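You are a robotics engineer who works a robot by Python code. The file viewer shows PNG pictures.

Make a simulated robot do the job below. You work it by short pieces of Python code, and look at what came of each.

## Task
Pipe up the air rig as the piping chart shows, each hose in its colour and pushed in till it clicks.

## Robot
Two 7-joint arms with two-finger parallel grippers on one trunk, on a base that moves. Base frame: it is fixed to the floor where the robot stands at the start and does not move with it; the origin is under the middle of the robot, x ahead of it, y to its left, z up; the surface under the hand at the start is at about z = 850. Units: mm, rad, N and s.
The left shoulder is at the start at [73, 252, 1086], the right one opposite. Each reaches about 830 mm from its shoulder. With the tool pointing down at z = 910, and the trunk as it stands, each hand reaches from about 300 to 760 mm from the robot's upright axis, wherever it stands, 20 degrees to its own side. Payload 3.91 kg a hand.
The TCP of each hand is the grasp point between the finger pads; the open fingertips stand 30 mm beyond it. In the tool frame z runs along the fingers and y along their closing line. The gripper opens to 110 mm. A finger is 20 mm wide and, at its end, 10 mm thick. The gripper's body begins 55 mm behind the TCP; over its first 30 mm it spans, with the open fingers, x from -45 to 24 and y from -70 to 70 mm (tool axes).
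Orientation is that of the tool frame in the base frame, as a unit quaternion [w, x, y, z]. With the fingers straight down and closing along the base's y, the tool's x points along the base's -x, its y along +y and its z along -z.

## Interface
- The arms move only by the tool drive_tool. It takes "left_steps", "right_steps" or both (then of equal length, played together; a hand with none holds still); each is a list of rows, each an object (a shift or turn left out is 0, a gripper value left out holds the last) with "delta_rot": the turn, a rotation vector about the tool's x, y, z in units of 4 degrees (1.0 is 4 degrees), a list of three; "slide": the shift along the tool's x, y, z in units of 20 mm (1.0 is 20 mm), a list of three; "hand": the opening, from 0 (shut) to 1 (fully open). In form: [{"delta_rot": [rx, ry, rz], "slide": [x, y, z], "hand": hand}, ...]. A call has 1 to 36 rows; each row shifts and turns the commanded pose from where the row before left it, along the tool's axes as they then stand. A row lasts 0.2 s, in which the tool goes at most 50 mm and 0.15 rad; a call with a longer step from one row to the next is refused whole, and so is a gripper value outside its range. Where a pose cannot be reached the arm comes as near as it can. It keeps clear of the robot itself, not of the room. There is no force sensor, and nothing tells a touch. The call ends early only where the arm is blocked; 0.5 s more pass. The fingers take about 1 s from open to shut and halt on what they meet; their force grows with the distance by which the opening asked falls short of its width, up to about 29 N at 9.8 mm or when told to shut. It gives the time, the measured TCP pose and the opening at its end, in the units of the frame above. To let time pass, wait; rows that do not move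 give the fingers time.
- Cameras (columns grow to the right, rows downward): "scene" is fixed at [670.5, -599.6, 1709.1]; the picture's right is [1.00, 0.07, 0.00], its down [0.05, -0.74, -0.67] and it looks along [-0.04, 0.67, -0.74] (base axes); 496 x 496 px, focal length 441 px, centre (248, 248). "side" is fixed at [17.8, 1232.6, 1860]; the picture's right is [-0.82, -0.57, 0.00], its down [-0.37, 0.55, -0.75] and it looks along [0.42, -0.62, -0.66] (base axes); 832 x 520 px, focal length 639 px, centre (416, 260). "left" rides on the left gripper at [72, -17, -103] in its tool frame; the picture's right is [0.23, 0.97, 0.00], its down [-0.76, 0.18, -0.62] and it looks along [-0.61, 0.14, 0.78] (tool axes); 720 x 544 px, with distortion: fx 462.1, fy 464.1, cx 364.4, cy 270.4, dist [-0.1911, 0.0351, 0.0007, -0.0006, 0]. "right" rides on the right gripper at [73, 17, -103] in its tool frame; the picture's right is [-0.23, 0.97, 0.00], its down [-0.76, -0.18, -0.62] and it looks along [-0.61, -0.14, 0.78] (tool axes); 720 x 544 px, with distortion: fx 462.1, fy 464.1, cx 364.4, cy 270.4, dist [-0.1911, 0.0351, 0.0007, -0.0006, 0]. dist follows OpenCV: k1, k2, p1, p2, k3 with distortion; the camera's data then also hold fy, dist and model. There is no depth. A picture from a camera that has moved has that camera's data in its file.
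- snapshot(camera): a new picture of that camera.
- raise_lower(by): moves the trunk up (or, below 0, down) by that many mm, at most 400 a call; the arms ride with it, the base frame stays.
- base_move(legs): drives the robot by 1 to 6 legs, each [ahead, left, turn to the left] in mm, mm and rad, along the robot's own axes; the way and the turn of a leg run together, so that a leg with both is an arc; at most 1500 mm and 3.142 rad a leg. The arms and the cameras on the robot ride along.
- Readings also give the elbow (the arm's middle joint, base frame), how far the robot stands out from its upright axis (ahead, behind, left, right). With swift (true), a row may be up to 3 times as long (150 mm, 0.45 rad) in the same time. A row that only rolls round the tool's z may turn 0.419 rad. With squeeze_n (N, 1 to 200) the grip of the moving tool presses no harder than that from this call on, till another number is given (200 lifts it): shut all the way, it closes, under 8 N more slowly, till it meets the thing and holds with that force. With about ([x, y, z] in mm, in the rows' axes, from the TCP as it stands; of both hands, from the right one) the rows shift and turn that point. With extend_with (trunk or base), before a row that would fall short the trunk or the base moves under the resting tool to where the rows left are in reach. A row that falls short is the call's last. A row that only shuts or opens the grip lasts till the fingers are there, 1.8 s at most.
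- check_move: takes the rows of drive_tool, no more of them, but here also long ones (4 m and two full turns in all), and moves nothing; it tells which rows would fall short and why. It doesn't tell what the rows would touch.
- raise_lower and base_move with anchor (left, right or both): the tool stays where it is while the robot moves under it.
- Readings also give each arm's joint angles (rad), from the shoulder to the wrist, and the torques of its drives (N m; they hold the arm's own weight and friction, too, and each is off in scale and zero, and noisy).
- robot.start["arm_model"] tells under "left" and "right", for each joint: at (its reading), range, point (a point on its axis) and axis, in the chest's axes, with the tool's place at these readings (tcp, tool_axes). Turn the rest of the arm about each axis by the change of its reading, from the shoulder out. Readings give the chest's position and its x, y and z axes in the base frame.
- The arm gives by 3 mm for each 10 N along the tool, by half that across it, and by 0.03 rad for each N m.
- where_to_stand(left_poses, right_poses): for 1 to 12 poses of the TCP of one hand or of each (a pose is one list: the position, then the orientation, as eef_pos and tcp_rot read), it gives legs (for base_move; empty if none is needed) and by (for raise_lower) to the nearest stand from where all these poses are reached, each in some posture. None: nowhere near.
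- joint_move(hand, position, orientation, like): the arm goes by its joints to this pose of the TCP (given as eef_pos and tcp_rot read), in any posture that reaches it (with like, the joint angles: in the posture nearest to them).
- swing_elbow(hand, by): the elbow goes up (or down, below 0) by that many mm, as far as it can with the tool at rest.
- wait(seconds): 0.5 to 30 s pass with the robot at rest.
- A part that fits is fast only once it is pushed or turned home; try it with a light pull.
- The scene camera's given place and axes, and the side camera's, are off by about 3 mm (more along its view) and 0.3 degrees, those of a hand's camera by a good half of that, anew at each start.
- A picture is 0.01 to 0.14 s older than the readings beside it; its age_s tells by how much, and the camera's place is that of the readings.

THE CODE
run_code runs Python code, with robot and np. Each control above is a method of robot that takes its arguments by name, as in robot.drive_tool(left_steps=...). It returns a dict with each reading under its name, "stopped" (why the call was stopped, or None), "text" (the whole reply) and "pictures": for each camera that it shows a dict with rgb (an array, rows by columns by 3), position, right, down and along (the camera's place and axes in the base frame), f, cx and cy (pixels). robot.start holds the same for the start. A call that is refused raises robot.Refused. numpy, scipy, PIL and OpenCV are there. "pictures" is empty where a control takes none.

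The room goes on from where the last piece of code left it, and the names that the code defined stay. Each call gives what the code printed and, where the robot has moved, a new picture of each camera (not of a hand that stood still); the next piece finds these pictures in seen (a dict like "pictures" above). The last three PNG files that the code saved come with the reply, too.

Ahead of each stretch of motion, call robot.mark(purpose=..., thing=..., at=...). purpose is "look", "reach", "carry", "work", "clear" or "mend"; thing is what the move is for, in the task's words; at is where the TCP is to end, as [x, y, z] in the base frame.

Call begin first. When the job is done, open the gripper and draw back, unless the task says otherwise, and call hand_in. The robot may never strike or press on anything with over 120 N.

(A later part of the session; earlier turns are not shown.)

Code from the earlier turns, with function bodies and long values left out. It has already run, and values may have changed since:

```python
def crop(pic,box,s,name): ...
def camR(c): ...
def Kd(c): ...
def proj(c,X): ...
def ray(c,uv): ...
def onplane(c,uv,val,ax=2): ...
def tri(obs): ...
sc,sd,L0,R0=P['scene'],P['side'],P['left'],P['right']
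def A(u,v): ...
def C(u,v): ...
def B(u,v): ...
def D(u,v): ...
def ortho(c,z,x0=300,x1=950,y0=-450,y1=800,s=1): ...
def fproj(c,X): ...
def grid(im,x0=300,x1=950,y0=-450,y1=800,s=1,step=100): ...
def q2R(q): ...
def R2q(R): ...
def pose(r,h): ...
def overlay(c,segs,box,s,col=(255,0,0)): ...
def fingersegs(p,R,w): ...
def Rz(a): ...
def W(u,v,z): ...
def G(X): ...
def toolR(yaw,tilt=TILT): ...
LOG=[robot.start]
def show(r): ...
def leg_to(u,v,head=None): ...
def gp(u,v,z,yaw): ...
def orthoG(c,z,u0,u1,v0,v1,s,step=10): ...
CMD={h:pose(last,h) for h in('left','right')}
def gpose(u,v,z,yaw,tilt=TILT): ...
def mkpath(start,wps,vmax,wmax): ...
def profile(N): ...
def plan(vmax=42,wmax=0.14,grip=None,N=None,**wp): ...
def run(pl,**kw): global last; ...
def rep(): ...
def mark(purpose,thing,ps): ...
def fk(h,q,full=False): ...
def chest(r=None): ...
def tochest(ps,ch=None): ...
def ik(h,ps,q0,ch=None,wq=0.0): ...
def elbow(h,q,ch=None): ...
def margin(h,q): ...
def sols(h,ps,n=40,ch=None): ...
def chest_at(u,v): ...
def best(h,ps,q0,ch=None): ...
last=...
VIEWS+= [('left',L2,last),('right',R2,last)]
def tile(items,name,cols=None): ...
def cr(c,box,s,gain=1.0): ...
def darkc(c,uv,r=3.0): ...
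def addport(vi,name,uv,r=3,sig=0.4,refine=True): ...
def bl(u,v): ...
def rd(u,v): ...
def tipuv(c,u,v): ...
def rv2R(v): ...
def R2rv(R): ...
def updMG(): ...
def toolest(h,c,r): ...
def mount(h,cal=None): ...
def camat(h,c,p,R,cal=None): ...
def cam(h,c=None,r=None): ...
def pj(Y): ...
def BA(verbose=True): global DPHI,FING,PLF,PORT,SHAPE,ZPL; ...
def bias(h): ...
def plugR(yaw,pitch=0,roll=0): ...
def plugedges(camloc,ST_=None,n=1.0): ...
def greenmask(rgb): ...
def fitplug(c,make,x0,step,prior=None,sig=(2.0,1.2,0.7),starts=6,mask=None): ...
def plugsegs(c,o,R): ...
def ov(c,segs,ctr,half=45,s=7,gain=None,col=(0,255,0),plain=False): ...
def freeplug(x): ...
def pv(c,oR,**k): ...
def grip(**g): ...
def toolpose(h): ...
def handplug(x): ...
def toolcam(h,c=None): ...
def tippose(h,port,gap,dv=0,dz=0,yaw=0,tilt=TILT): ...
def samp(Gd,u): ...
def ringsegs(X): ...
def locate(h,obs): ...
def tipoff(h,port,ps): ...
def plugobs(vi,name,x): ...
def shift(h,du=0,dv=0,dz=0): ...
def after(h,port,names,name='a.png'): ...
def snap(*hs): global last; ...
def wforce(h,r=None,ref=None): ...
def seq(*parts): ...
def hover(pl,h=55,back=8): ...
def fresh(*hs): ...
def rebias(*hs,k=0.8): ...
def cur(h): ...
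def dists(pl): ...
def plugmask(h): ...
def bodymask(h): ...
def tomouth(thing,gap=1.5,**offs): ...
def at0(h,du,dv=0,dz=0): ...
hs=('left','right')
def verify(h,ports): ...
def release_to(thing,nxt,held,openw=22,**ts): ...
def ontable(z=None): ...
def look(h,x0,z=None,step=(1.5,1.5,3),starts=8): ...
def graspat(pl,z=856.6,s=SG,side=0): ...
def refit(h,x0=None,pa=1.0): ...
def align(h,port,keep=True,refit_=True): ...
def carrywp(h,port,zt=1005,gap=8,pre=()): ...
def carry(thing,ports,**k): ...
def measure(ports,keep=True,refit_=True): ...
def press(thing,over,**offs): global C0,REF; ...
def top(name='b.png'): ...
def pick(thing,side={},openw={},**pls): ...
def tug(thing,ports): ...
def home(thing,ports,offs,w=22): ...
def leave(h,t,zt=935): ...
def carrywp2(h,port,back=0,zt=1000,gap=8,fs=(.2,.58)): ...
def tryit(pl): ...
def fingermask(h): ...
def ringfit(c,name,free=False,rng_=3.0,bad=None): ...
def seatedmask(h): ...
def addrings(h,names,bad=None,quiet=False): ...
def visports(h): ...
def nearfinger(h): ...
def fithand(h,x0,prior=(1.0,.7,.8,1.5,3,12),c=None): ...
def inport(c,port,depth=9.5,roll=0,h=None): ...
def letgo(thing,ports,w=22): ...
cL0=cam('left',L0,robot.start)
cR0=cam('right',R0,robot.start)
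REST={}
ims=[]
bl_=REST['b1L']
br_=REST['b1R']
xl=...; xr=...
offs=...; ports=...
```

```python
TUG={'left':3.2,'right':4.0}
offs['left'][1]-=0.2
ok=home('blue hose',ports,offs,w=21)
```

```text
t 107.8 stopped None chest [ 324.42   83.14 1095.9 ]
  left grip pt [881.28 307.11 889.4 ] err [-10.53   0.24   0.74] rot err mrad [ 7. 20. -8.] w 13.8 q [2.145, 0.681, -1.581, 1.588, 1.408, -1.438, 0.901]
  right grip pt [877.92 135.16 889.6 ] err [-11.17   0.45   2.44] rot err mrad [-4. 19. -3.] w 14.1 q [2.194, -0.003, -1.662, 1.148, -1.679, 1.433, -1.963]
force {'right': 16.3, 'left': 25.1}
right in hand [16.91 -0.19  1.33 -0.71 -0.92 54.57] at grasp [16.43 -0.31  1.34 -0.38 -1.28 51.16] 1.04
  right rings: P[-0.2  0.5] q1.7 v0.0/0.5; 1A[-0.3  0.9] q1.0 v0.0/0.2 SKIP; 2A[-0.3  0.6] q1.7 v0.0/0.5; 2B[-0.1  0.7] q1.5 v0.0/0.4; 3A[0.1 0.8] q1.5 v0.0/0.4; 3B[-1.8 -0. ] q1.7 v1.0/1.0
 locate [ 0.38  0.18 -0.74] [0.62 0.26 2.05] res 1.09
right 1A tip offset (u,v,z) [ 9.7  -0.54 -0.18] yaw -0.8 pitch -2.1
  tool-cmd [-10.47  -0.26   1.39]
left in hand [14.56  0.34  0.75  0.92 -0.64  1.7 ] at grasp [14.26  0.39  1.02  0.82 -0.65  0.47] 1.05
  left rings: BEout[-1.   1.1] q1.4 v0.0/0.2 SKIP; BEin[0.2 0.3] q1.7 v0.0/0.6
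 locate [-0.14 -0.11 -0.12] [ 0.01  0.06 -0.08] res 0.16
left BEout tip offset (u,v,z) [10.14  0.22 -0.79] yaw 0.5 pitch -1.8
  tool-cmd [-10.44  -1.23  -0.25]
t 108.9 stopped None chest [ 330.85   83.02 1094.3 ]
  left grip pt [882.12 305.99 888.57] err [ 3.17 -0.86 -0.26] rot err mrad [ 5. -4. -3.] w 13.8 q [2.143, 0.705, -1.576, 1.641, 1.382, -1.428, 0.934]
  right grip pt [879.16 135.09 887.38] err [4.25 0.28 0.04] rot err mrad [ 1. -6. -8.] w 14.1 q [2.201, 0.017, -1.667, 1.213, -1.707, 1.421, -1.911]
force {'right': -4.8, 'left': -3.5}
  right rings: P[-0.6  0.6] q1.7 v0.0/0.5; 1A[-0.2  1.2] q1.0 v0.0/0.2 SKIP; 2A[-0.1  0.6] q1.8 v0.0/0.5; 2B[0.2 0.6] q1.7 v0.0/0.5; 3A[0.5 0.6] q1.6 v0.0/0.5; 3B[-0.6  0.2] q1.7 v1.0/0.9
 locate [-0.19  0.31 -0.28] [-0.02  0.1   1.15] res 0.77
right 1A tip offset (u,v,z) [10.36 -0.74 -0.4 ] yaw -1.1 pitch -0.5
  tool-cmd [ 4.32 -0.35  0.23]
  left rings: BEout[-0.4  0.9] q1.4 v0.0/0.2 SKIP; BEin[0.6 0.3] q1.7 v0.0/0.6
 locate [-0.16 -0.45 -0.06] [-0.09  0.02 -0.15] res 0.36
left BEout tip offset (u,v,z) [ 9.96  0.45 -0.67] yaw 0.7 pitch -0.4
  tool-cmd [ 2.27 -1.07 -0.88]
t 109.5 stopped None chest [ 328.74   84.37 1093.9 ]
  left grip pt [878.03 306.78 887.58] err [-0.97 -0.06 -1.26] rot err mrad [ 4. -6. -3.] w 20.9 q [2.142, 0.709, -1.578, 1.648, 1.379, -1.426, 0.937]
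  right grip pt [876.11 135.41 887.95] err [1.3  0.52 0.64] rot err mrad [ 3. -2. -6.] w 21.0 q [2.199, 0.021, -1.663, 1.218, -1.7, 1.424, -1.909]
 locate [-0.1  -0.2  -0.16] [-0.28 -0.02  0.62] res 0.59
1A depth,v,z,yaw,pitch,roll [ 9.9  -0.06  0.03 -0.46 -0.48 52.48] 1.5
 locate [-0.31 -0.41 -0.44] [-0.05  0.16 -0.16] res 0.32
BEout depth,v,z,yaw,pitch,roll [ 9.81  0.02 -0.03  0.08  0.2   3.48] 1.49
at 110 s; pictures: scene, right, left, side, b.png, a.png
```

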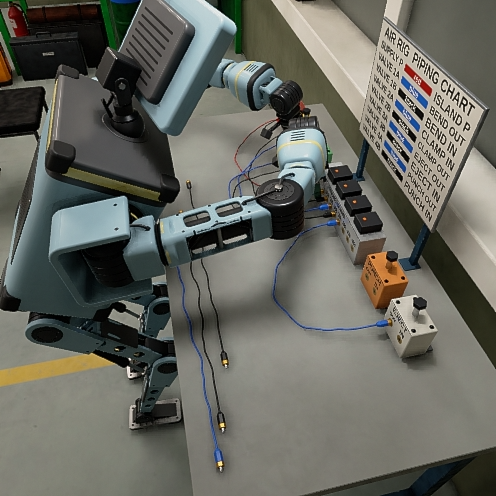

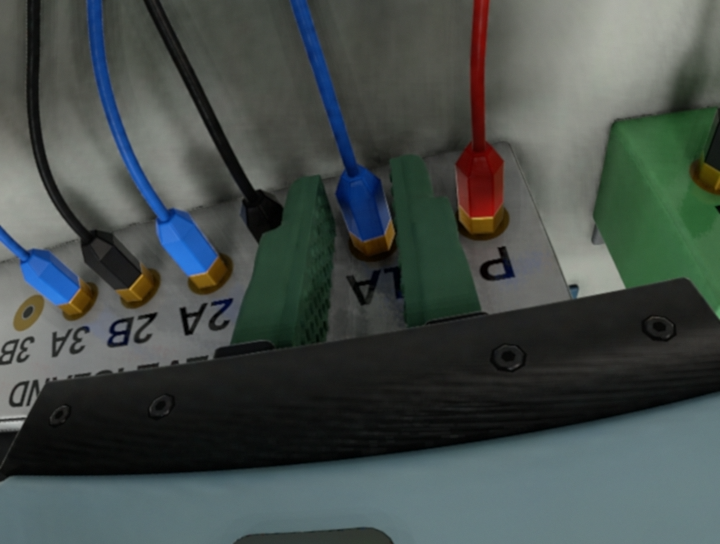

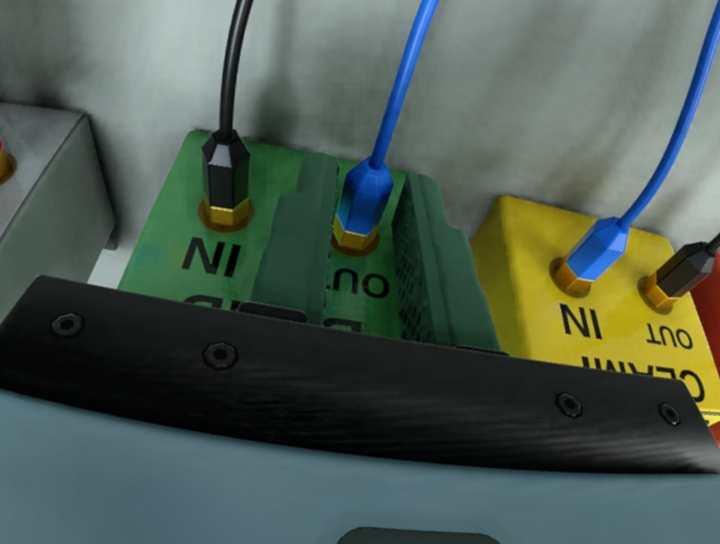

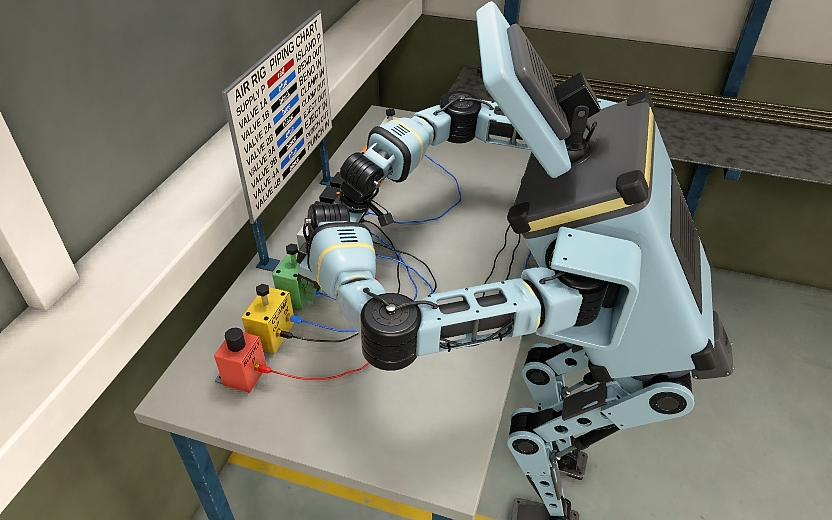

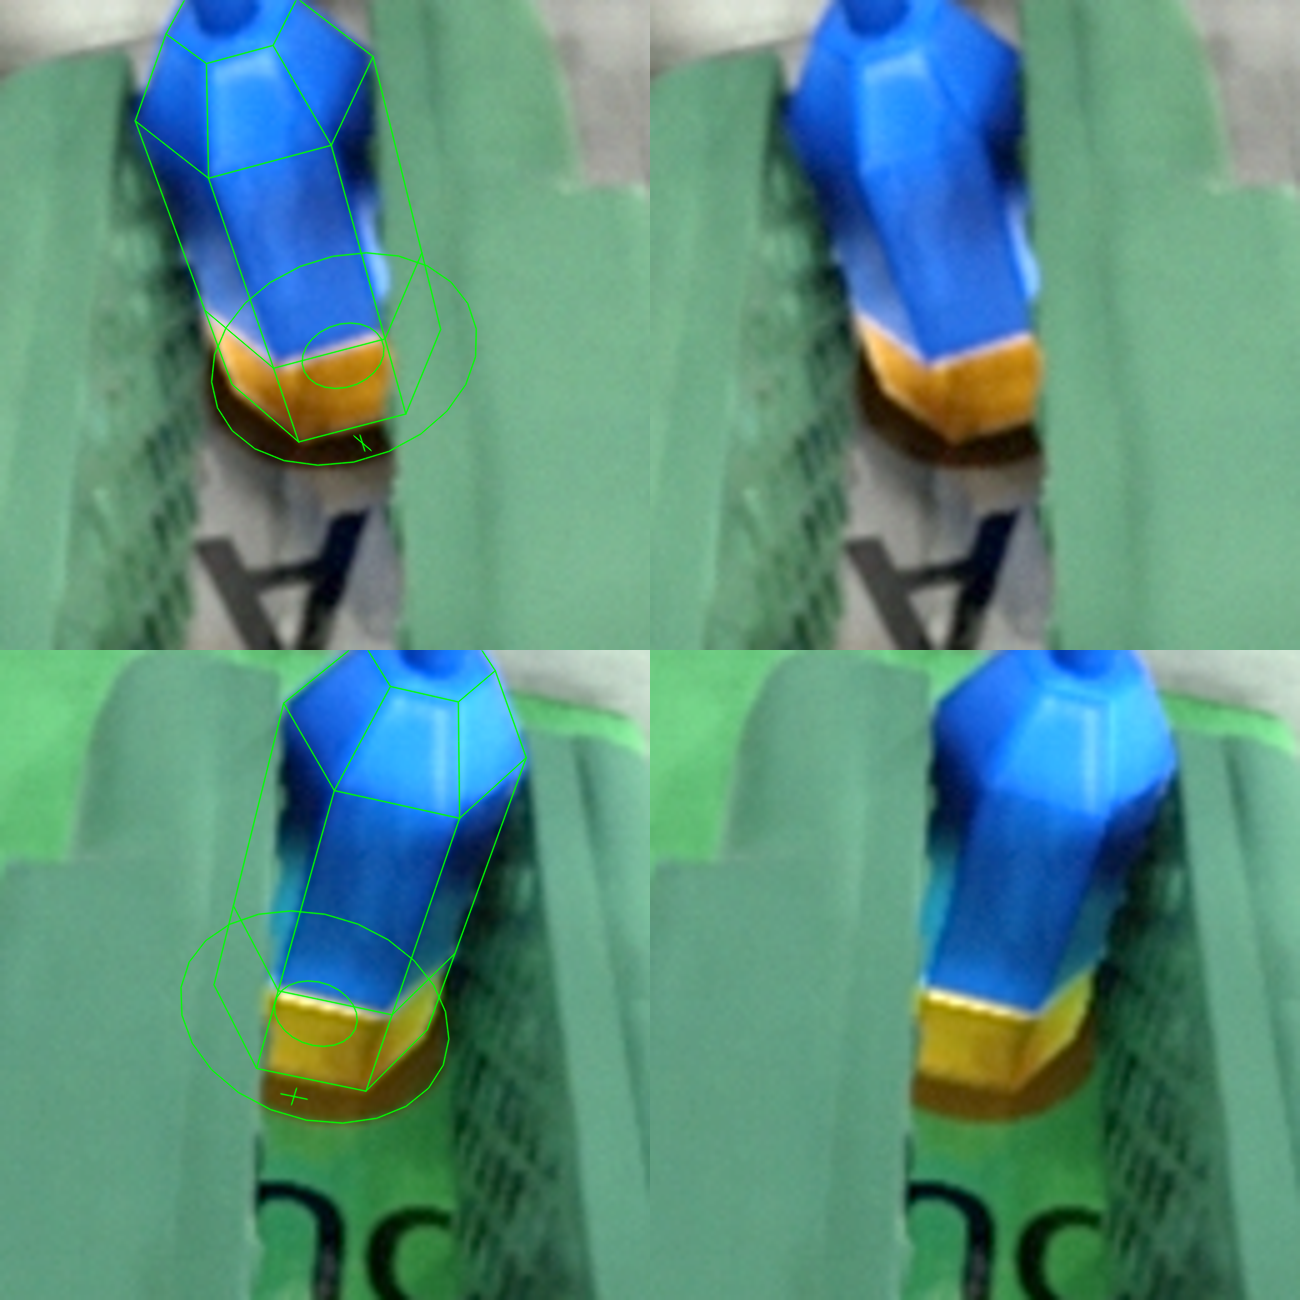

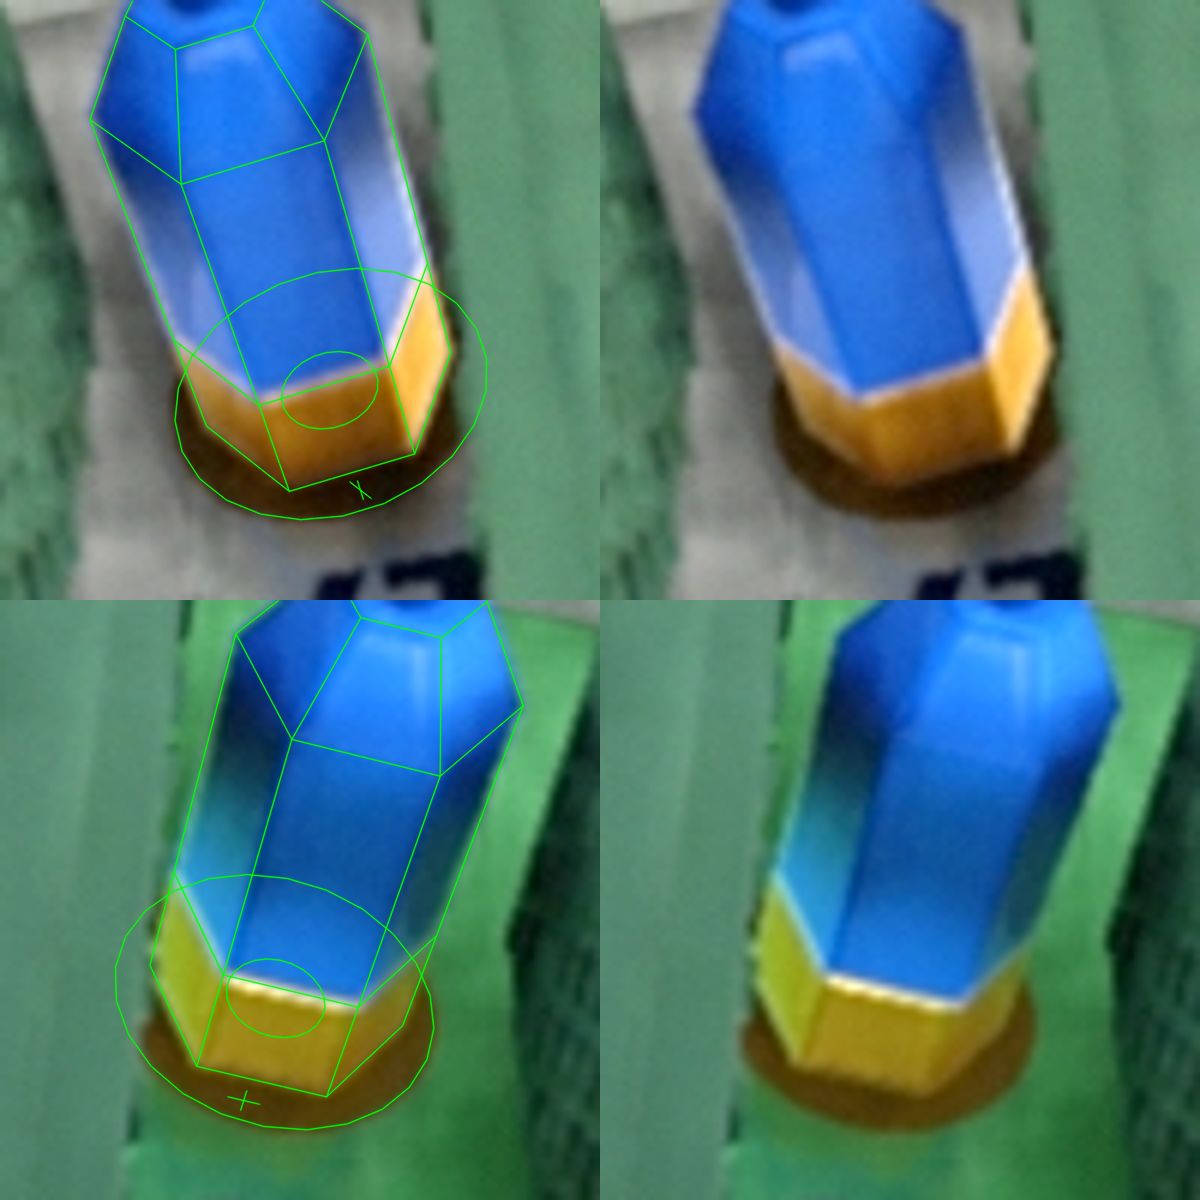

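```python
LP2={'bC':(526.6,284,857,90),'bCh':(526.6,276,912,90),'bD':(489.8,155,857,90),'bDh':(489.8,147,912,90),'b4':(455,88,857,90),'b4h':(455,80,912,90),'3B':(889,-25,889,0),'4B':(889,-89,889,0),'4A':(889,-57,889,0)}
RP2={'bC':(527,-303,857,-91),'bCh':(527,-295,912,-91),'bD':(498,-430,857,-90),'b4':(481,-500,857,-88),'b4h':(481,-492,912,-88),'EJin':(889,-358,889,0),'PUin':(889,-227,889,0),'PUout':(889,-183,889,0)}
def evalstand(u0,v0,pr=False):
    ch=chest_at(u0,v0); res={}
    for h,PS,q0 in(('left',LP2,lambda y:[2.2,.6,-1.7,1.8,1.4,-1.6,0.9+np.radians(y)]),('right',RP2,lambda y:[2.3,.8,-1.8,1.8,-1.6,1.5,-2.1-np.radians(y)])):
        for k,v in PS.items():
            q,e=best(h,gpose(*v),q0(v[3]),ch); m=margin(h,q) if e<1 else -e/100
            m=min(m,q[3]-0.45); res[h[0]+k]=round(float(m),2)
            if pr: print(h,k,q,round(e,1))
    return res
for u0 in(130,150,170):
    for v0 in(-140,-180,-220):
        r=evalstand(u0,v0); print(u0,v0,min(r.values()),{k:v for k,v in r.items() if v<0.2})
```

```text
130 -140 -0.26 {'lbD': 0.1, 'lbDh': 0.12, 'lb4': -0.14, 'lb4h': -0.09, 'l3B': -0.26, 'l4B': -0.26, 'l4A': -0.26, 'rbD': 0.12, 'rb4': 0.07, 'rb4h': 0.07, 'rPUin': -0.26, 'rPUout': -0.26}
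130 -180 -0.26 {'lbD': 0.11, 'lbDh': 0.12, 'lb4': -0.06, 'lb4h': 0.0, 'l3B': 0.02, 'l4B': -0.26, 'l4A': -0.17, 'rbD': 0.14, 'rb4': 0.05, 'rb4h': 0.06, 'rEJin': 0.16, 'rPUin': -0.26, 'rPUout': -0.26}
130 -220 -0.34 {'lbD': 0.13, 'lbDh': 0.14, 'lb4': -0.03, 'lb4h': -0.01, 'l3B': 0.11, 'l4B': -0.1, 'l4A': 0.04, 'rbD': 0.18, 'rb4': 0.06, 'rb4h': 0.07, 'rEJin': 0.06, 'rPUin': -0.26, 'rPUout': -0.34}
150 -140 -0.22 {'lbD': 0.04, 'lbDh': 0.05, 'lb4': -0.22, 'lb4h': -0.16, 'l4B': -0.12, 'l4A': 0.11, 'rbD': 0.05, 'rb4': 0.0, 'rb4h': 0.0, 'rPUin': 0.19, 'rPUout': -0.07}
150 -180 -0.26 {'lbD': 0.04, 'lbDh': 0.05, 'lb4': -0.17, 'lb4h': -0.12, 'l4B': 0.14, 'rbD': 0.07, 'rb4': -0.04, 'rb4h': -0.02, 'rPUin': -0.03, 'rPUout': -0.26}
150 -220 -0.26 {'lbD': 0.07, 'lbDh': 0.07, 'lb4': -0.17, 'lb4h': -0.15, 'rbD': 0.11, 'rb4': -0.03, 'rb4h': 0.0, 'rPUin': -0.26, 'rPUout': -0.26}
170 -140 -0.3 {'lbC': 0.18, 'lbCh': 0.17, 'lbD': -0.06, 'lbDh': -0.04, 'lb4': -0.3, 'lb4h': -0.25, 'rbD': -0.04, 'rb4': -0.15, 'rb4h': -0.14}
170 -180 -0.3 {'lbCh': 0.18, 'lbD': -0.05, 'lbDh': -0.04, 'lb4': -0.3, 'lb4h': -0.27, 'rbD': 0.0, 'rb4': -0.18, 'rb4h': -0.17, 'rPUout': 0.04}
170 -220 -0.32 {'lbCh': 0.17, 'lbD': 0.0, 'lbDh': 0.0, 'lb4': -0.32, 'lb4h': -0.3, 'rbD': 0.04, 'rb4': -0.17, 'rb4h': -0.14, 'rPUin': 0.07, 'rPUout': -0.26}
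at 110 s; pictures: none, as the robot has not moved
```

```python
def ev(u0,v0,L,R_):
    ch=chest_at(u0,v0); res={}
    for h,PS,ks,q0 in(('left',LP2,L,lambda y:[2.2,.6,-1.7,1.8,1.4,-1.6,0.9+np.radians(y)]),('right',RP2,R_,lambda y:[2.3,.8,-1.8,1.8,-1.6,1.5,-2.1-np.radians(y)])):
        for k in ks:
            v=PS[k]; q,e=best(h,gpose(*v),q0(v[3]),ch); m=margin(h,q) if e<1 else -e/100
            res[h[0]+k]=(round(float(m),2),round(float(q[3]),2))
    return res
for s in[(180,-180),(190,-180),(190,-210)]: print(s,ev(*s,['bC','bCh','3B'],['bC','bCh','EJin']))
for s in[(130,-170),(115,-170)]: print(s,ev(*s,['bD','bDh'],['bD']))
for s in[(90,-190),(75,-190),(75,-230)]: print(s,ev(*s,['b4','b4h'],['b4','b4h']))
for s in[(200,-160),(220,-160),(240,-160)]: print(s,ev(*s,['4B','4A'],['PUin','PUout']))
```

```text
(180, -180) {'lbC': (0.21, 2.3), 'lbCh': (0.16, 2.31), 'l3B': (0.6, 1.03), 'rbC': (0.25, 2.26), 'rbCh': (0.28, 2.24), 'rEJin': (0.58, 1.09)}
(190, -180) {'lbC': (0.18, 2.33), 'lbCh': (0.15, 2.34), 'l3B': (0.6, 1.1), 'rbC': (0.22, 2.29), 'rbCh': (0.25, 2.27), 'rEJin': (0.62, 1.16)}
(190, -210) {'lbC': (0.24, 2.28), 'lbCh': (0.14, 2.29), 'l3B': (0.58, 1.13), 'rbC': (0.29, 2.22), 'rbCh': (0.32, 2.2), 'rEJin': (0.65, 1.12)}
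(130, -170) {'lbD': (0.11, 2.4), 'lbDh': (0.11, 2.4), 'rbD': (0.13, 2.38)}
(115, -170) {'lbD': (0.16, 2.35), 'lbDh': (0.17, 2.35), 'rbD': (0.18, 2.33)}
(90, -190) {'lb4': (0.06, 2.38), 'lb4h': (0.08, 2.37), 'rb4': (0.19, 2.32), 'rb4h': (0.2, 2.32)}
(75, -190) {'lb4': (0.09, 2.33), 'lb4h': (0.12, 2.32), 'rb4': (0.24, 2.27), 'rb4h': (0.25, 2.26)}
(75, -230) {'lb4': (0.18, 2.34), 'lb4h': (0.18, 2.33), 'rb4': (0.25, 2.26), 'rb4h': (0.26, 2.25)}
(200, -160) {'l4B': (0.57, 1.02), 'l4A': (0.61, 1.09), 'rPUin': (0.59, 1.05), 'rPUout': (0.46, 0.92)}
(220, -160) {'l4B': (0.59, 1.16), 'l4A': (0.61, 1.22), 'rPUin': (0.62, 1.18), 'rPUout': (0.51, 1.07)}
(240, -160) {'l4B': (0.58, 1.28), 'l4A': (0.59, 1.34), 'rPUin': (0.61, 1.29), 'rPUout': (0.56, 1.19)}
at 110 s; pictures: none, as the robot has not moved
```

```python
for n,uv,z in [('rack leg foot',(667,345),0),('bench leg foot',(524,335),0)]: print(n,G(onplane(sd,uv,z)))
for z in(600,700,800,900):
    print(z,[G(onplane(sd,uv,z)).round() for uv in[(437,116),(620,148),(830,190),(468,66),(830,110)]])
cc=[v for v in VIEWS if v[0]=='right' and abs(G(v[1]['position'])[1]+380)<30 and abs(G(v[1]['position'])[0]-690)<40]
for v in cc[:1]:
    c=cam(*v); print(G(c['position']))
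    for z in(600,700,800,900): print(z,[G(onplane(c,uv,z)).round() for uv in[(712,178),(680,275)]])
tile([cr(sd,(400,0,832,360),3)],'a.png')
```

```text
rack leg foot [ -47.25 -652.95    0.  ]
bench leg foot [ 481.82 -533.86    0.  ]
600 [array([  996., -1028.,   600.]), array([  281., -1008.,   600.]), array([-420., -954.,  600.]), array([  994., -1512.,   600.]), array([ -505., -1570.,   600.])]
700 [array([ 946., -853.,  700.]), array([ 287., -835.,  700.]), array([-358., -785.,  700.]), array([  944., -1299.,   700.]), array([ -436., -1352.,   700.])]
800 [array([ 895., -678.,  800.]), array([ 294., -661.,  800.]), array([-296., -616.,  800.]), array([  894., -1085.,   800.]), array([ -367., -1134.,   800.])]
900 [array([ 845., -503.,  900.]), array([ 300., -488.,  900.]), array([-233., -447.,  900.]), array([ 844., -872.,  900.]), array([-298., -916.,  900.])]
[ 695.61 -377.27 1020.13]
600 [array([1078., -914.,  600.]), array([ 1084., -1174.,   600.])]
700 [array([ 987., -786.,  700.]), array([ 991., -985.,  700.])]
800 [array([ 896., -658.,  800.]), array([ 899., -795.,  800.])]
900 [array([ 805., -531.,  900.]), array([ 807., -605.,  900.])]
at 110 s; pictures: a.png
```

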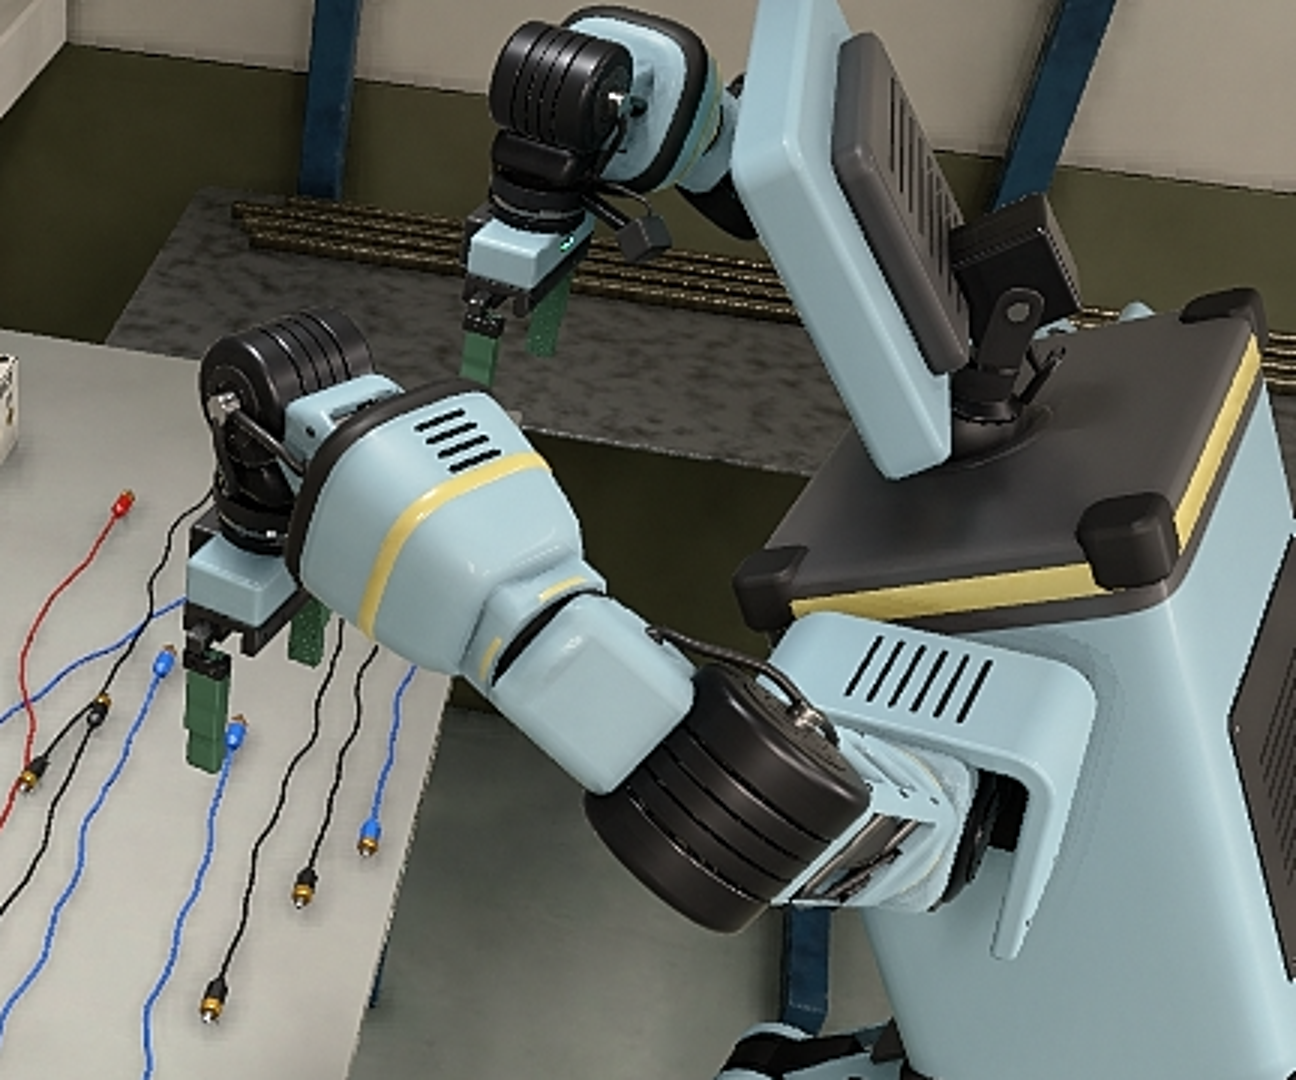

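```python
def basexy():
    x,y,a=last['robot x, y, heading']; return G([x,y,0])
def step(u,v,thing,purpose):
    global last
    x,y,a=last['robot x, y, heading']; leg=leg_to(u,v,a); d=W(u,v,0)-[x,y,0]
    mark(purpose,thing,(CMD['left'][0]+d,None))
    p0={h:toolpose(h) for h in hs}
    last=robot.base_move(legs=[leg]); LOG.append(last); fresh(*hs)
    for h in hs:
        p,R=toolpose(h); CMD[h]=(p,R)
    print('base',basexy(),last['robot x, y, heading'],last['stopped']); rep()
def pre(t,u,v): return t[0]+W(*(basexy()-[u,v,0])),t[1]
print(basexy())
SA=(180,-180); bl_=REST['bCL']; br_=REST['bCR']
tl=pre(hover(bl_,60),*SA); tr=pre(hover(br_,60),*SA); print(G(tl[0]),G(tr[0]))
if release_to('blue hose','black hose',[],left=tl,right=tr):
    step(*SA,'black hose','reach')
    xl,a=look('left',bl_); xr,b=look('right',br_); tile([a,b],'a.png')
```

```text
[269.68  86.59   0.  ]
[616.27 535.57 943.16] [617.38 -21.08 943.16]
every row is in reach
t 112.9 stopped None chest [ 328.73   85.73 1098.1 ]
  left grip pt [615.11 542.48 916.58] err [-1.23 -0.36 -0.06] rot err mrad [ 6. -2. -2.] w 32.0 q [2.176, 1.567, -1.499, 2.318, 1.461, -1.85, 2.274]
  right grip pt [617.6  -29.25 917.92] err [ 0.45 -1.14  1.34] rot err mrad [ 3. -0. -5.] w 32.0 q [2.354, 0.438, -1.67, 2.231, -1.325, 1.691, 0.241]
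base [ 182.54 -179.55    0.  ] [225.7, -120.9, 0.295] None
t 115.9 stopped None chest [ 236.39 -178.57 1098.9 ]
  left grip pt [524.74 279.83 916.96] err [-0.11  0.31  0.34] rot err mrad [-1. -0. -0.] w 32.0 q [2.175, 1.566, -1.499, 2.316, 1.463, -1.85, 2.274]
  right grip pt [ 525.88 -290.22  917.33] err [-0.44 -0.18 -0.12] rot err mrad [-0. -1.  0.] w 32.0 q [2.354, 0.436, -1.67, 2.231, -1.325, 1.691, 0.239]
left plug [527.89 300.42  89.68  -7.7 ] 1.52
right plug [ 527.58 -318.8   -89.51    3.22] 1.28
at 116 s; pictures: scene, right, left, side, a.png
```

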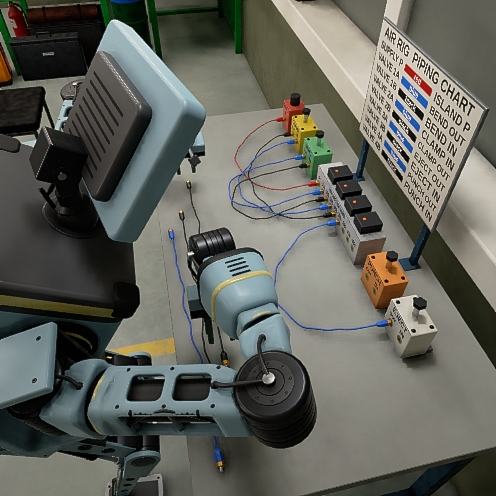

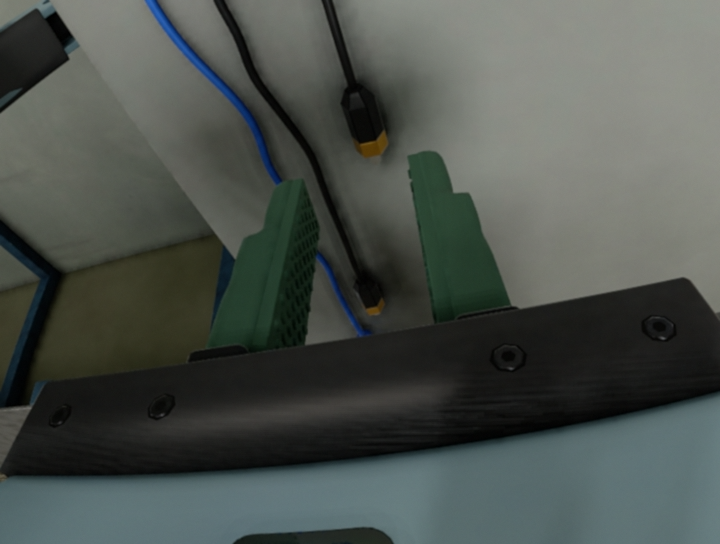

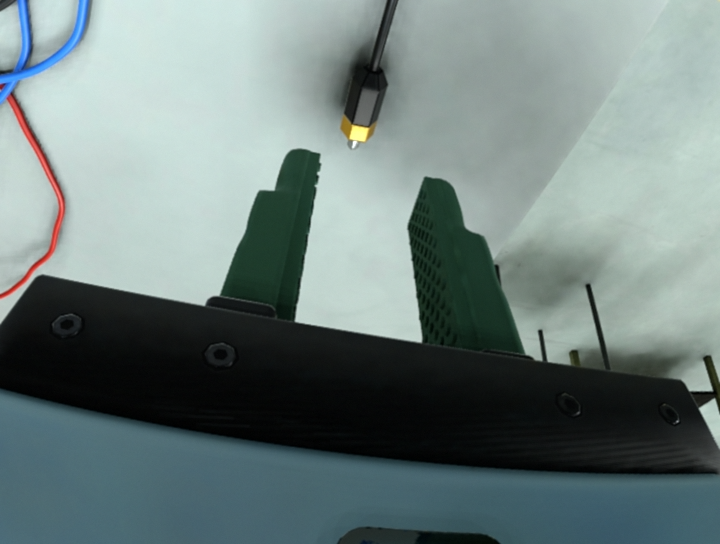

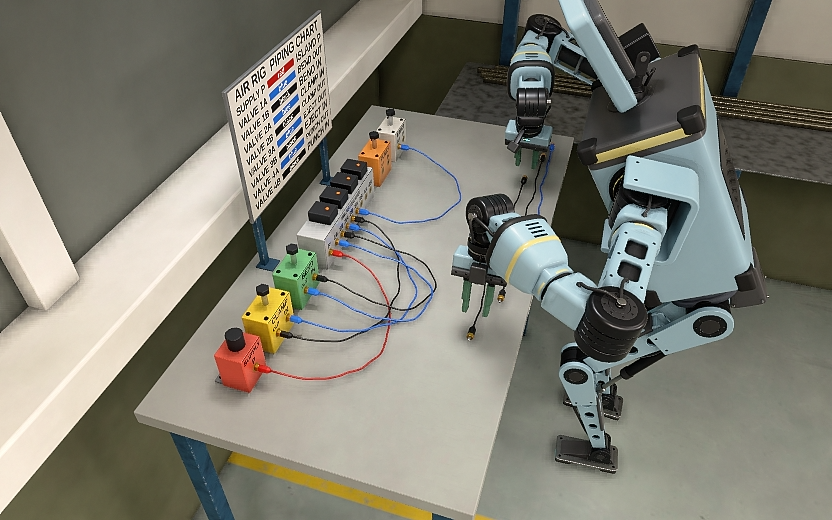

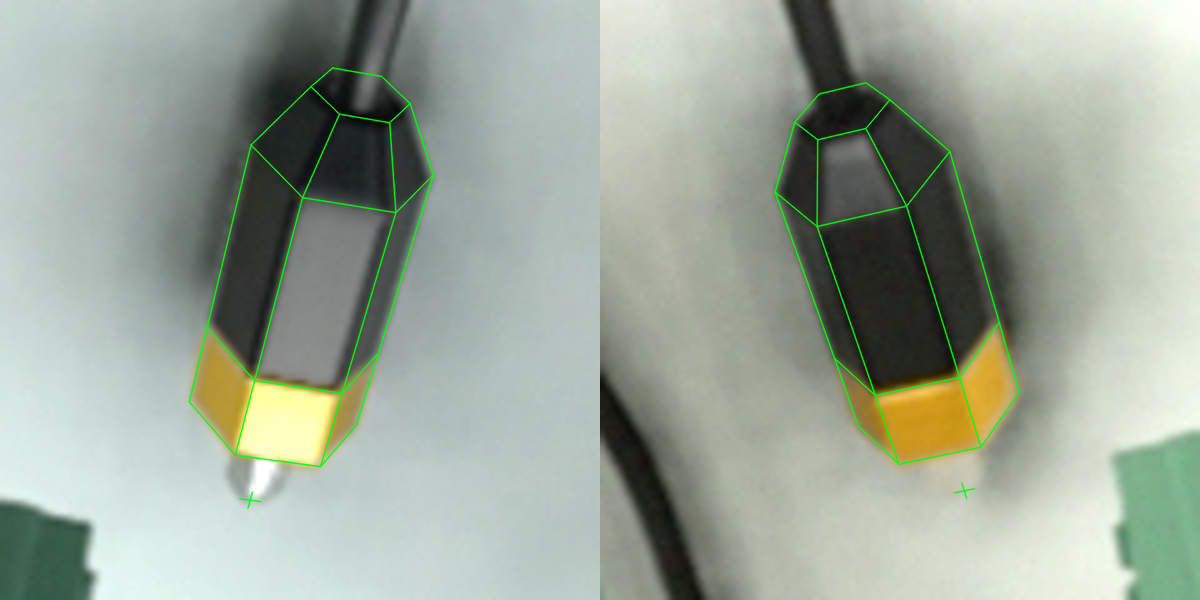

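```python
if pick('black hose',openw={'right':28},left=xl,right=xr):
    ports={'left':'3B','right':'EJin'}
    pl=plan(vmax=42,**{h:carrywp2(h,p_,zt=995,fs=(.3,.75)) for h,p_ in ports.items()})
    if tryit(pl):
        mark('carry','black hose',pl[1]['left']); run(pl); fresh(*ports); offs=measure(ports)
```

```text
every row is in reach
t 117.5 stopped None chest [ 235.35 -176.8  1098.5 ]
  left grip pt [526.29 283.47 855.87] err [-1.51 -0.57  0.04] rot err mrad [ 5. -0.  1.] w 14.1 q [2.039, 1.573, -1.581, 2.306, 1.318, -1.688, 2.286]
  right grip pt [ 525.92 -303.37  856.02] err [-1.53 -1.13  0.24] rot err mrad [ 2. -0. -0.] w 13.5 q [2.239, 0.459, -1.773, 2.262, -1.513, 1.639, 0.218]
left expected in hand [16.93 -1.39  0.59  0.    0.    0.  ]
left in hand [16.97  0.42  0.54  0.68 -1.15 -6.51] 1.08
right expected in hand [15.74  0.74  0.99  0.    0.    0.  ]
right in hand [16.   -0.26  0.76 -0.55 -1.14  0.84] 0.89
rows 17 max dist 583.0 min 332.0
every row is in reach
t 121.4 stopped None chest [ 235.91 -177.38 1100.8 ]
  left grip pt [861.08 -25.38 889.14] err [0.19 0.45 0.13] rot err mrad [ 5. -0.  3.] w 14.0 q [2.08, 0.382, -1.503, 1.199, 1.335, -1.442, 0.819]
  right grip pt [ 858.94 -358.47  888.63] err [-2.95 -0.72 -0.15] rot err mrad [ 1.  0. -2.] w 13.6 q [2.18, 0.485, -1.676, 1.269, -1.676, 1.339, -2.33]
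left in hand [17.    0.49  0.2   0.79 -2.07 -3.41] at grasp [16.97  0.42  0.54  0.68 -1.15 -6.51] 0.93
  left rings: 1A[-0.2  1.2] q1.7 v0.0/0.3; 1B[-0.2  0.9] q1.7 v0.0/0.4; 2A[0.1 0.7] q1.7 v0.0/0.5; 3B[1.3 0.1] q2.3 v0.6/0.4; 4A[0.9 0. ] q2.4 v0.5/0.5; 4B[1.1 0.1] q2.1 v1.0/1.0
 locate [-0.4  -1.01  0.08] [-1.52 -0.38  1.57] res 0.8
left 3B tip offset (u,v,z) [-8.74 -0.42 -0.75] yaw 1.1 pitch -2.0
  tool-cmd [-0.79 -0.78 -0.28]
right in hand [16.09 -0.17  0.46 -0.62 -1.61  1.77] at grasp [16.   -0.26  0.76 -0.55 -1.14  0.84] 0.86
  right rings: EJout[-0.2  0.9] q1.9 v0.0/0.6; EJin[-0.3  0.7] q1.9 v0.2/0.3 SKIP
 locate [-0.33  0.04 -0.42] [-0.22  0.19  0.15] res 0.45
right EJin tip offset (u,v,z) [-10.73  -1.73  -0.16] yaw -0.7 pitch -1.6
  tool-cmd [-2.82 -1.79  0.21]
at 121 s; pictures: scene, right, left, side, c.png, a.png
```

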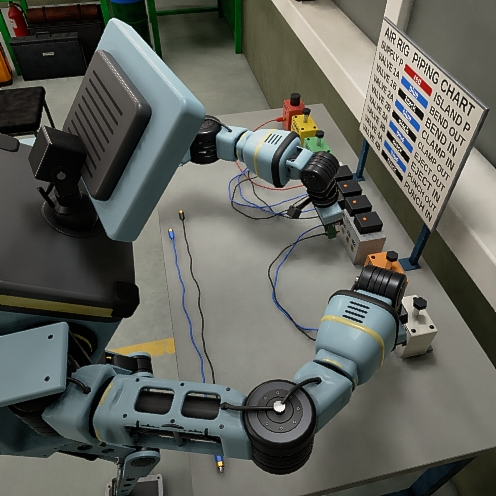

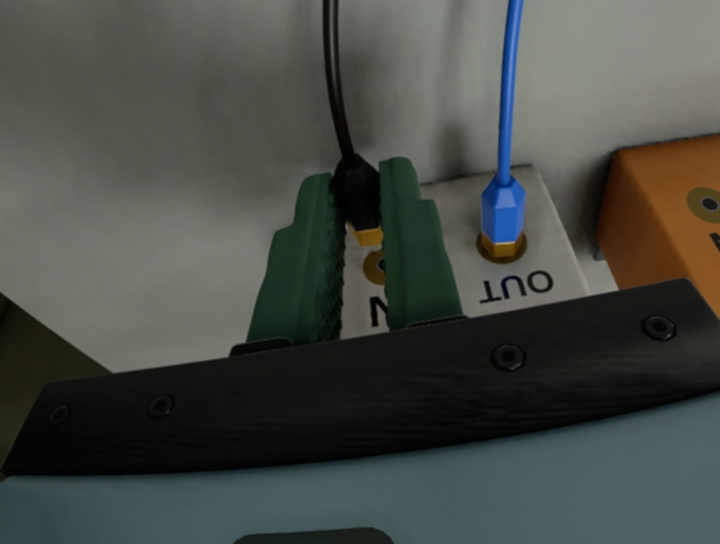

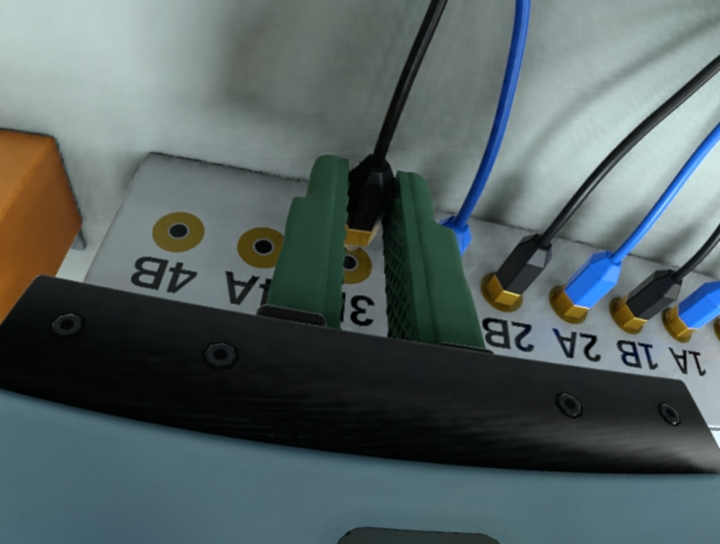

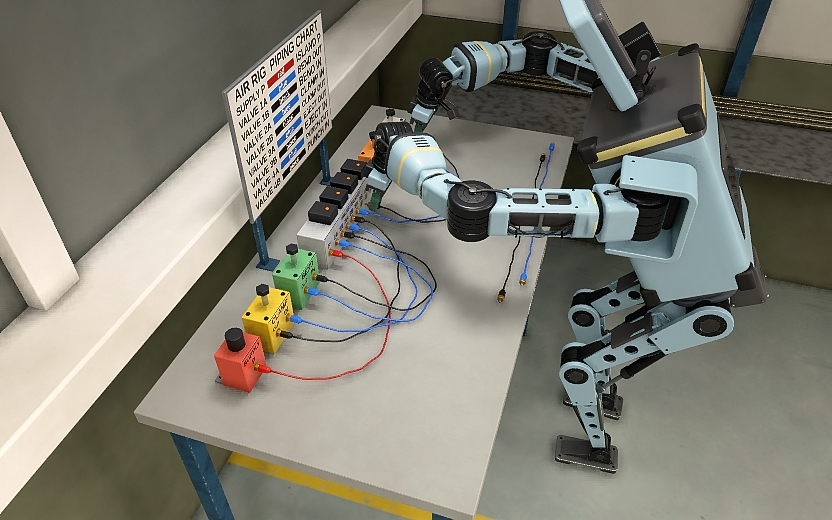

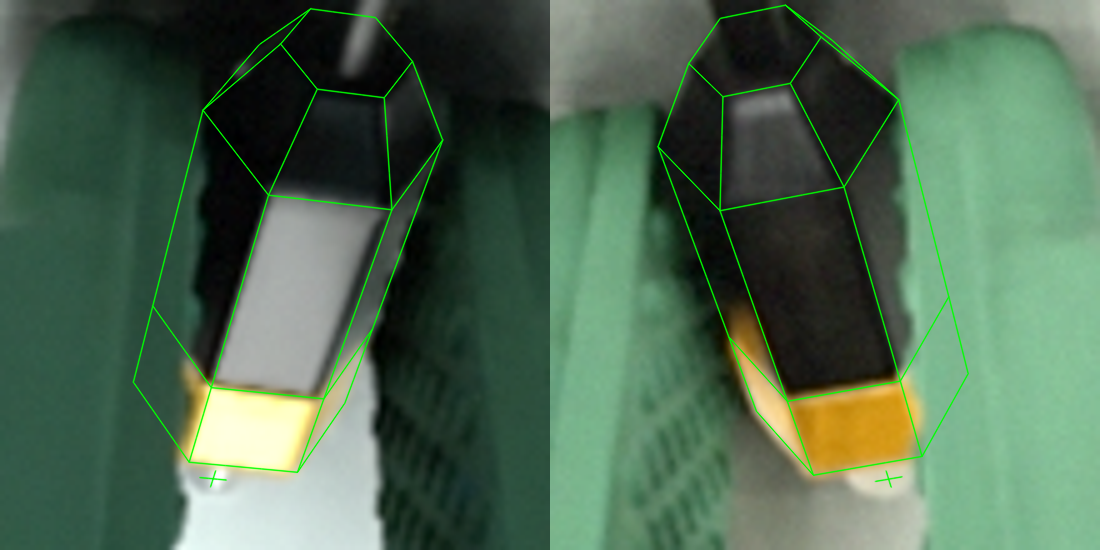

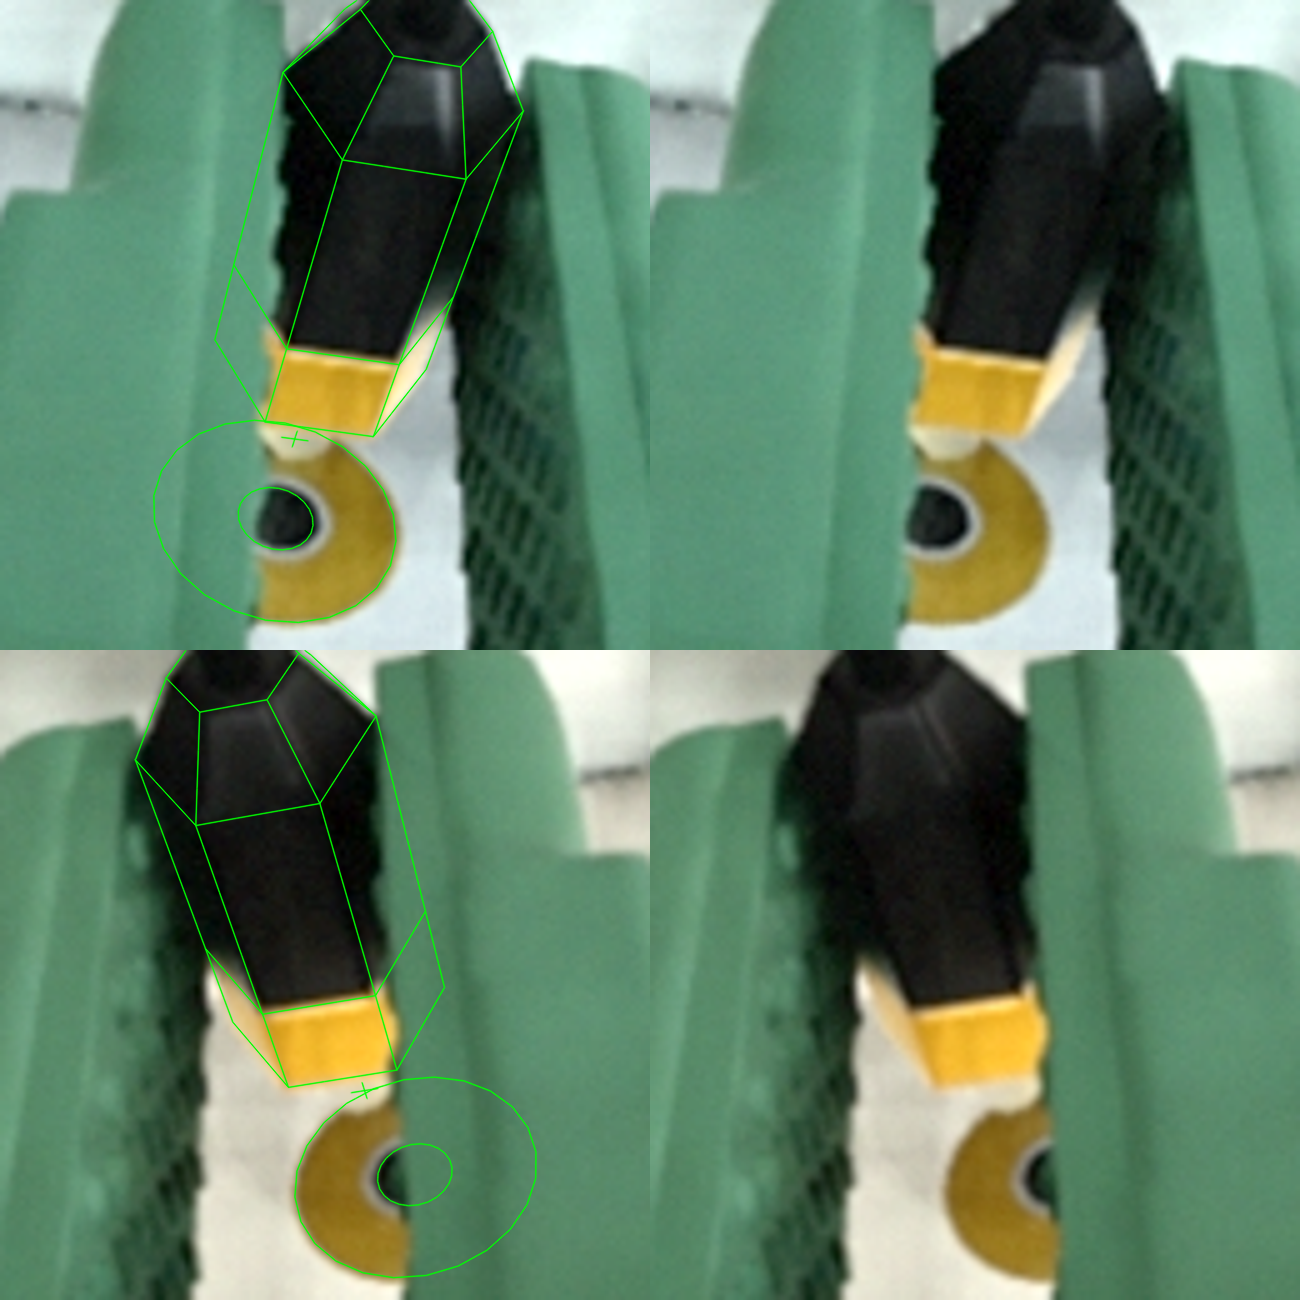

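```python
TUG={'left':2.9,'right':1.9}
offs['left'][1]-=0.25
ok=home('black hose',ports,offs,w=21)
```

```text
t 123.5 stopped None chest [ 230.22 -177.59 1099.6 ]
  left grip pt [878.3  -25.72 888.72] err [-11.25  -1.07  -0.32] rot err mrad [ 7. 18.  0.] w 14.0 q [2.077, 0.297, -1.489, 1.002, 1.353, -1.445, 0.7]
  right grip pt [ 879.54 -357.31  888.28] err [-12.86  -0.88   0.09] rot err mrad [-4. 23.  1.] w 13.5 q [2.161, 0.391, -1.663, 1.059, -1.641, 1.356, -2.449]
force {'left': 23.9, 'right': 23.5}
left in hand [17.07  0.52  0.27  0.85 -1.62 -2.7 ] at grasp [16.97  0.42  0.54  0.68 -1.15 -6.51] 0.91
  left rings: 1A[-0.5  0.9] q1.6 v0.0/0.4; 1B[-0.4  0.6] q1.7 v0.0/0.4; 2A[-0.1  0.6] q1.7 v0.0/0.5; 2B[0.1 0.6] q1.6 v0.0/0.5; 3B[0.3 0.8] q1.4 v0.0/0.2 SKIP; 4A[ 0.8 -0.1] q2.3 v1.0/0.6; 4B[ 0.9 -0.1] q2.1 v1.0/1.0
 locate [-0.5  -0.66  0.32] [-1.47 -0.38  1.26] res 0.41
left 3B tip offset (u,v,z) [ 9.5   0.7  -0.54] yaw 1.0 pitch -2.7
  tool-cmd [-11.21  -0.78   0.31]
right in hand [16.13 -0.3   0.57 -0.49 -0.99  1.46] at grasp [16.   -0.26  0.76 -0.55 -1.14  0.84] 0.89
  right rings: EJout[0.2 0.1] q1.7 v0.0/0.6; EJin[1.  0.7] q1.1 v0.0/0.2 SKIP
 locate [-0.04 -0.15 -0.08] [-0.07  0.01 -0.02] res 0.13
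right EJin tip offset (u,v,z) [ 9.59 -0.05 -0.64] yaw -0.5 pitch -2.3
  tool-cmd [-13.06  -1.33   0.71]
t 124.6 stopped None chest [ 236.96 -178.42 1100.  ]
  left grip pt [878.87 -25.11 890.27] err [ 2.34 -0.44  1.08] rot err mrad [ 6. -5.  3.] w 14.0 q [2.075, 0.339, -1.485, 1.093, 1.328, -1.431, 0.752]
  right grip pt [ 880.35 -357.64  888.66] err [ 2.14 -1.32  0.29] rot err mrad [ 0. -4.  0.] w 13.5 q [2.168, 0.431, -1.665, 1.148, -1.67, 1.333, -2.393]
force {'left': -3.5, 'right': -3.5}
  left rings: 1A[-0.9  1.9] q1.9 v0.0/0.5; 1B[-0.7  1.7] q2.0 v0.0/0.5; 2A[-0.3  1.6] q2.0 v0.0/0.5; 2B[-0.1  1.5] q1.9 v0.0/0.6; 3B[0. 2.] q1.5 v0.0/0.2 SKIP; 4A[0.6 1.2] q2.4 v1.0/0.6; 4B[0.9 1.3] q2.1 v1.0/1.0
 locate [-0.82 -0.55 -0.6 ] [-1.18 -0.01  0.5 ] res 0.29
left 3B tip offset (u,v,z) [ 9.82  0.62 -0.54] yaw 1.0 pitch -1.3
  tool-cmd [ 2.07 -0.8  -0.51]
  right rings: EJout[-0.5  0.3] q1.8 v0.0/0.6; EJin[0.2 0.9] q1.2 v0.0/0.2 SKIP
 locate [-0.14  0.33 -0.07] [0.03 0.06 0.12] res 0.28
right EJin tip offset (u,v,z) [ 9.91 -0.35 -0.57] yaw -0.5 pitch -0.7
  tool-cmd [ 1.44 -1.76 -0.14]
t 125.1 stopped None chest [ 235.21 -179.05 1099.8 ]
  left grip pt [875.39 -23.85 889.84] err [-1.03  0.86  0.68] rot err mrad [ 5. -0.  3.] w 21.1 q [2.075, 0.34, -1.485, 1.096, 1.332, -1.436, 0.752]
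  right grip pt [ 877.15 -356.77  889.34] err [-0.96 -0.51  0.99] rot err mrad [ 3. -0.  0.] w 21.1 q [2.166, 0.429, -1.663, 1.145, -1.663, 1.339, -2.396]
 locate [-0.77 -0.84  0.09] [-1.04 -0.14  0.75] res 0.39
3B depth,v,z,yaw,pitch,roll [ 9.68  0.43 -0.09  0.6  -0.7  -1.66] 1.28
 locate [-0.23  0.31 -0.49] [-0.03  0.17  0.09] res 0.52
EJin depth,v,z,yaw,pitch,roll [ 9.97 -0.2  -0.04 -0.3   0.08  0.8 ] 1.35
at 125 s; pictures: scene, right, left, side, b.png, a.png
```

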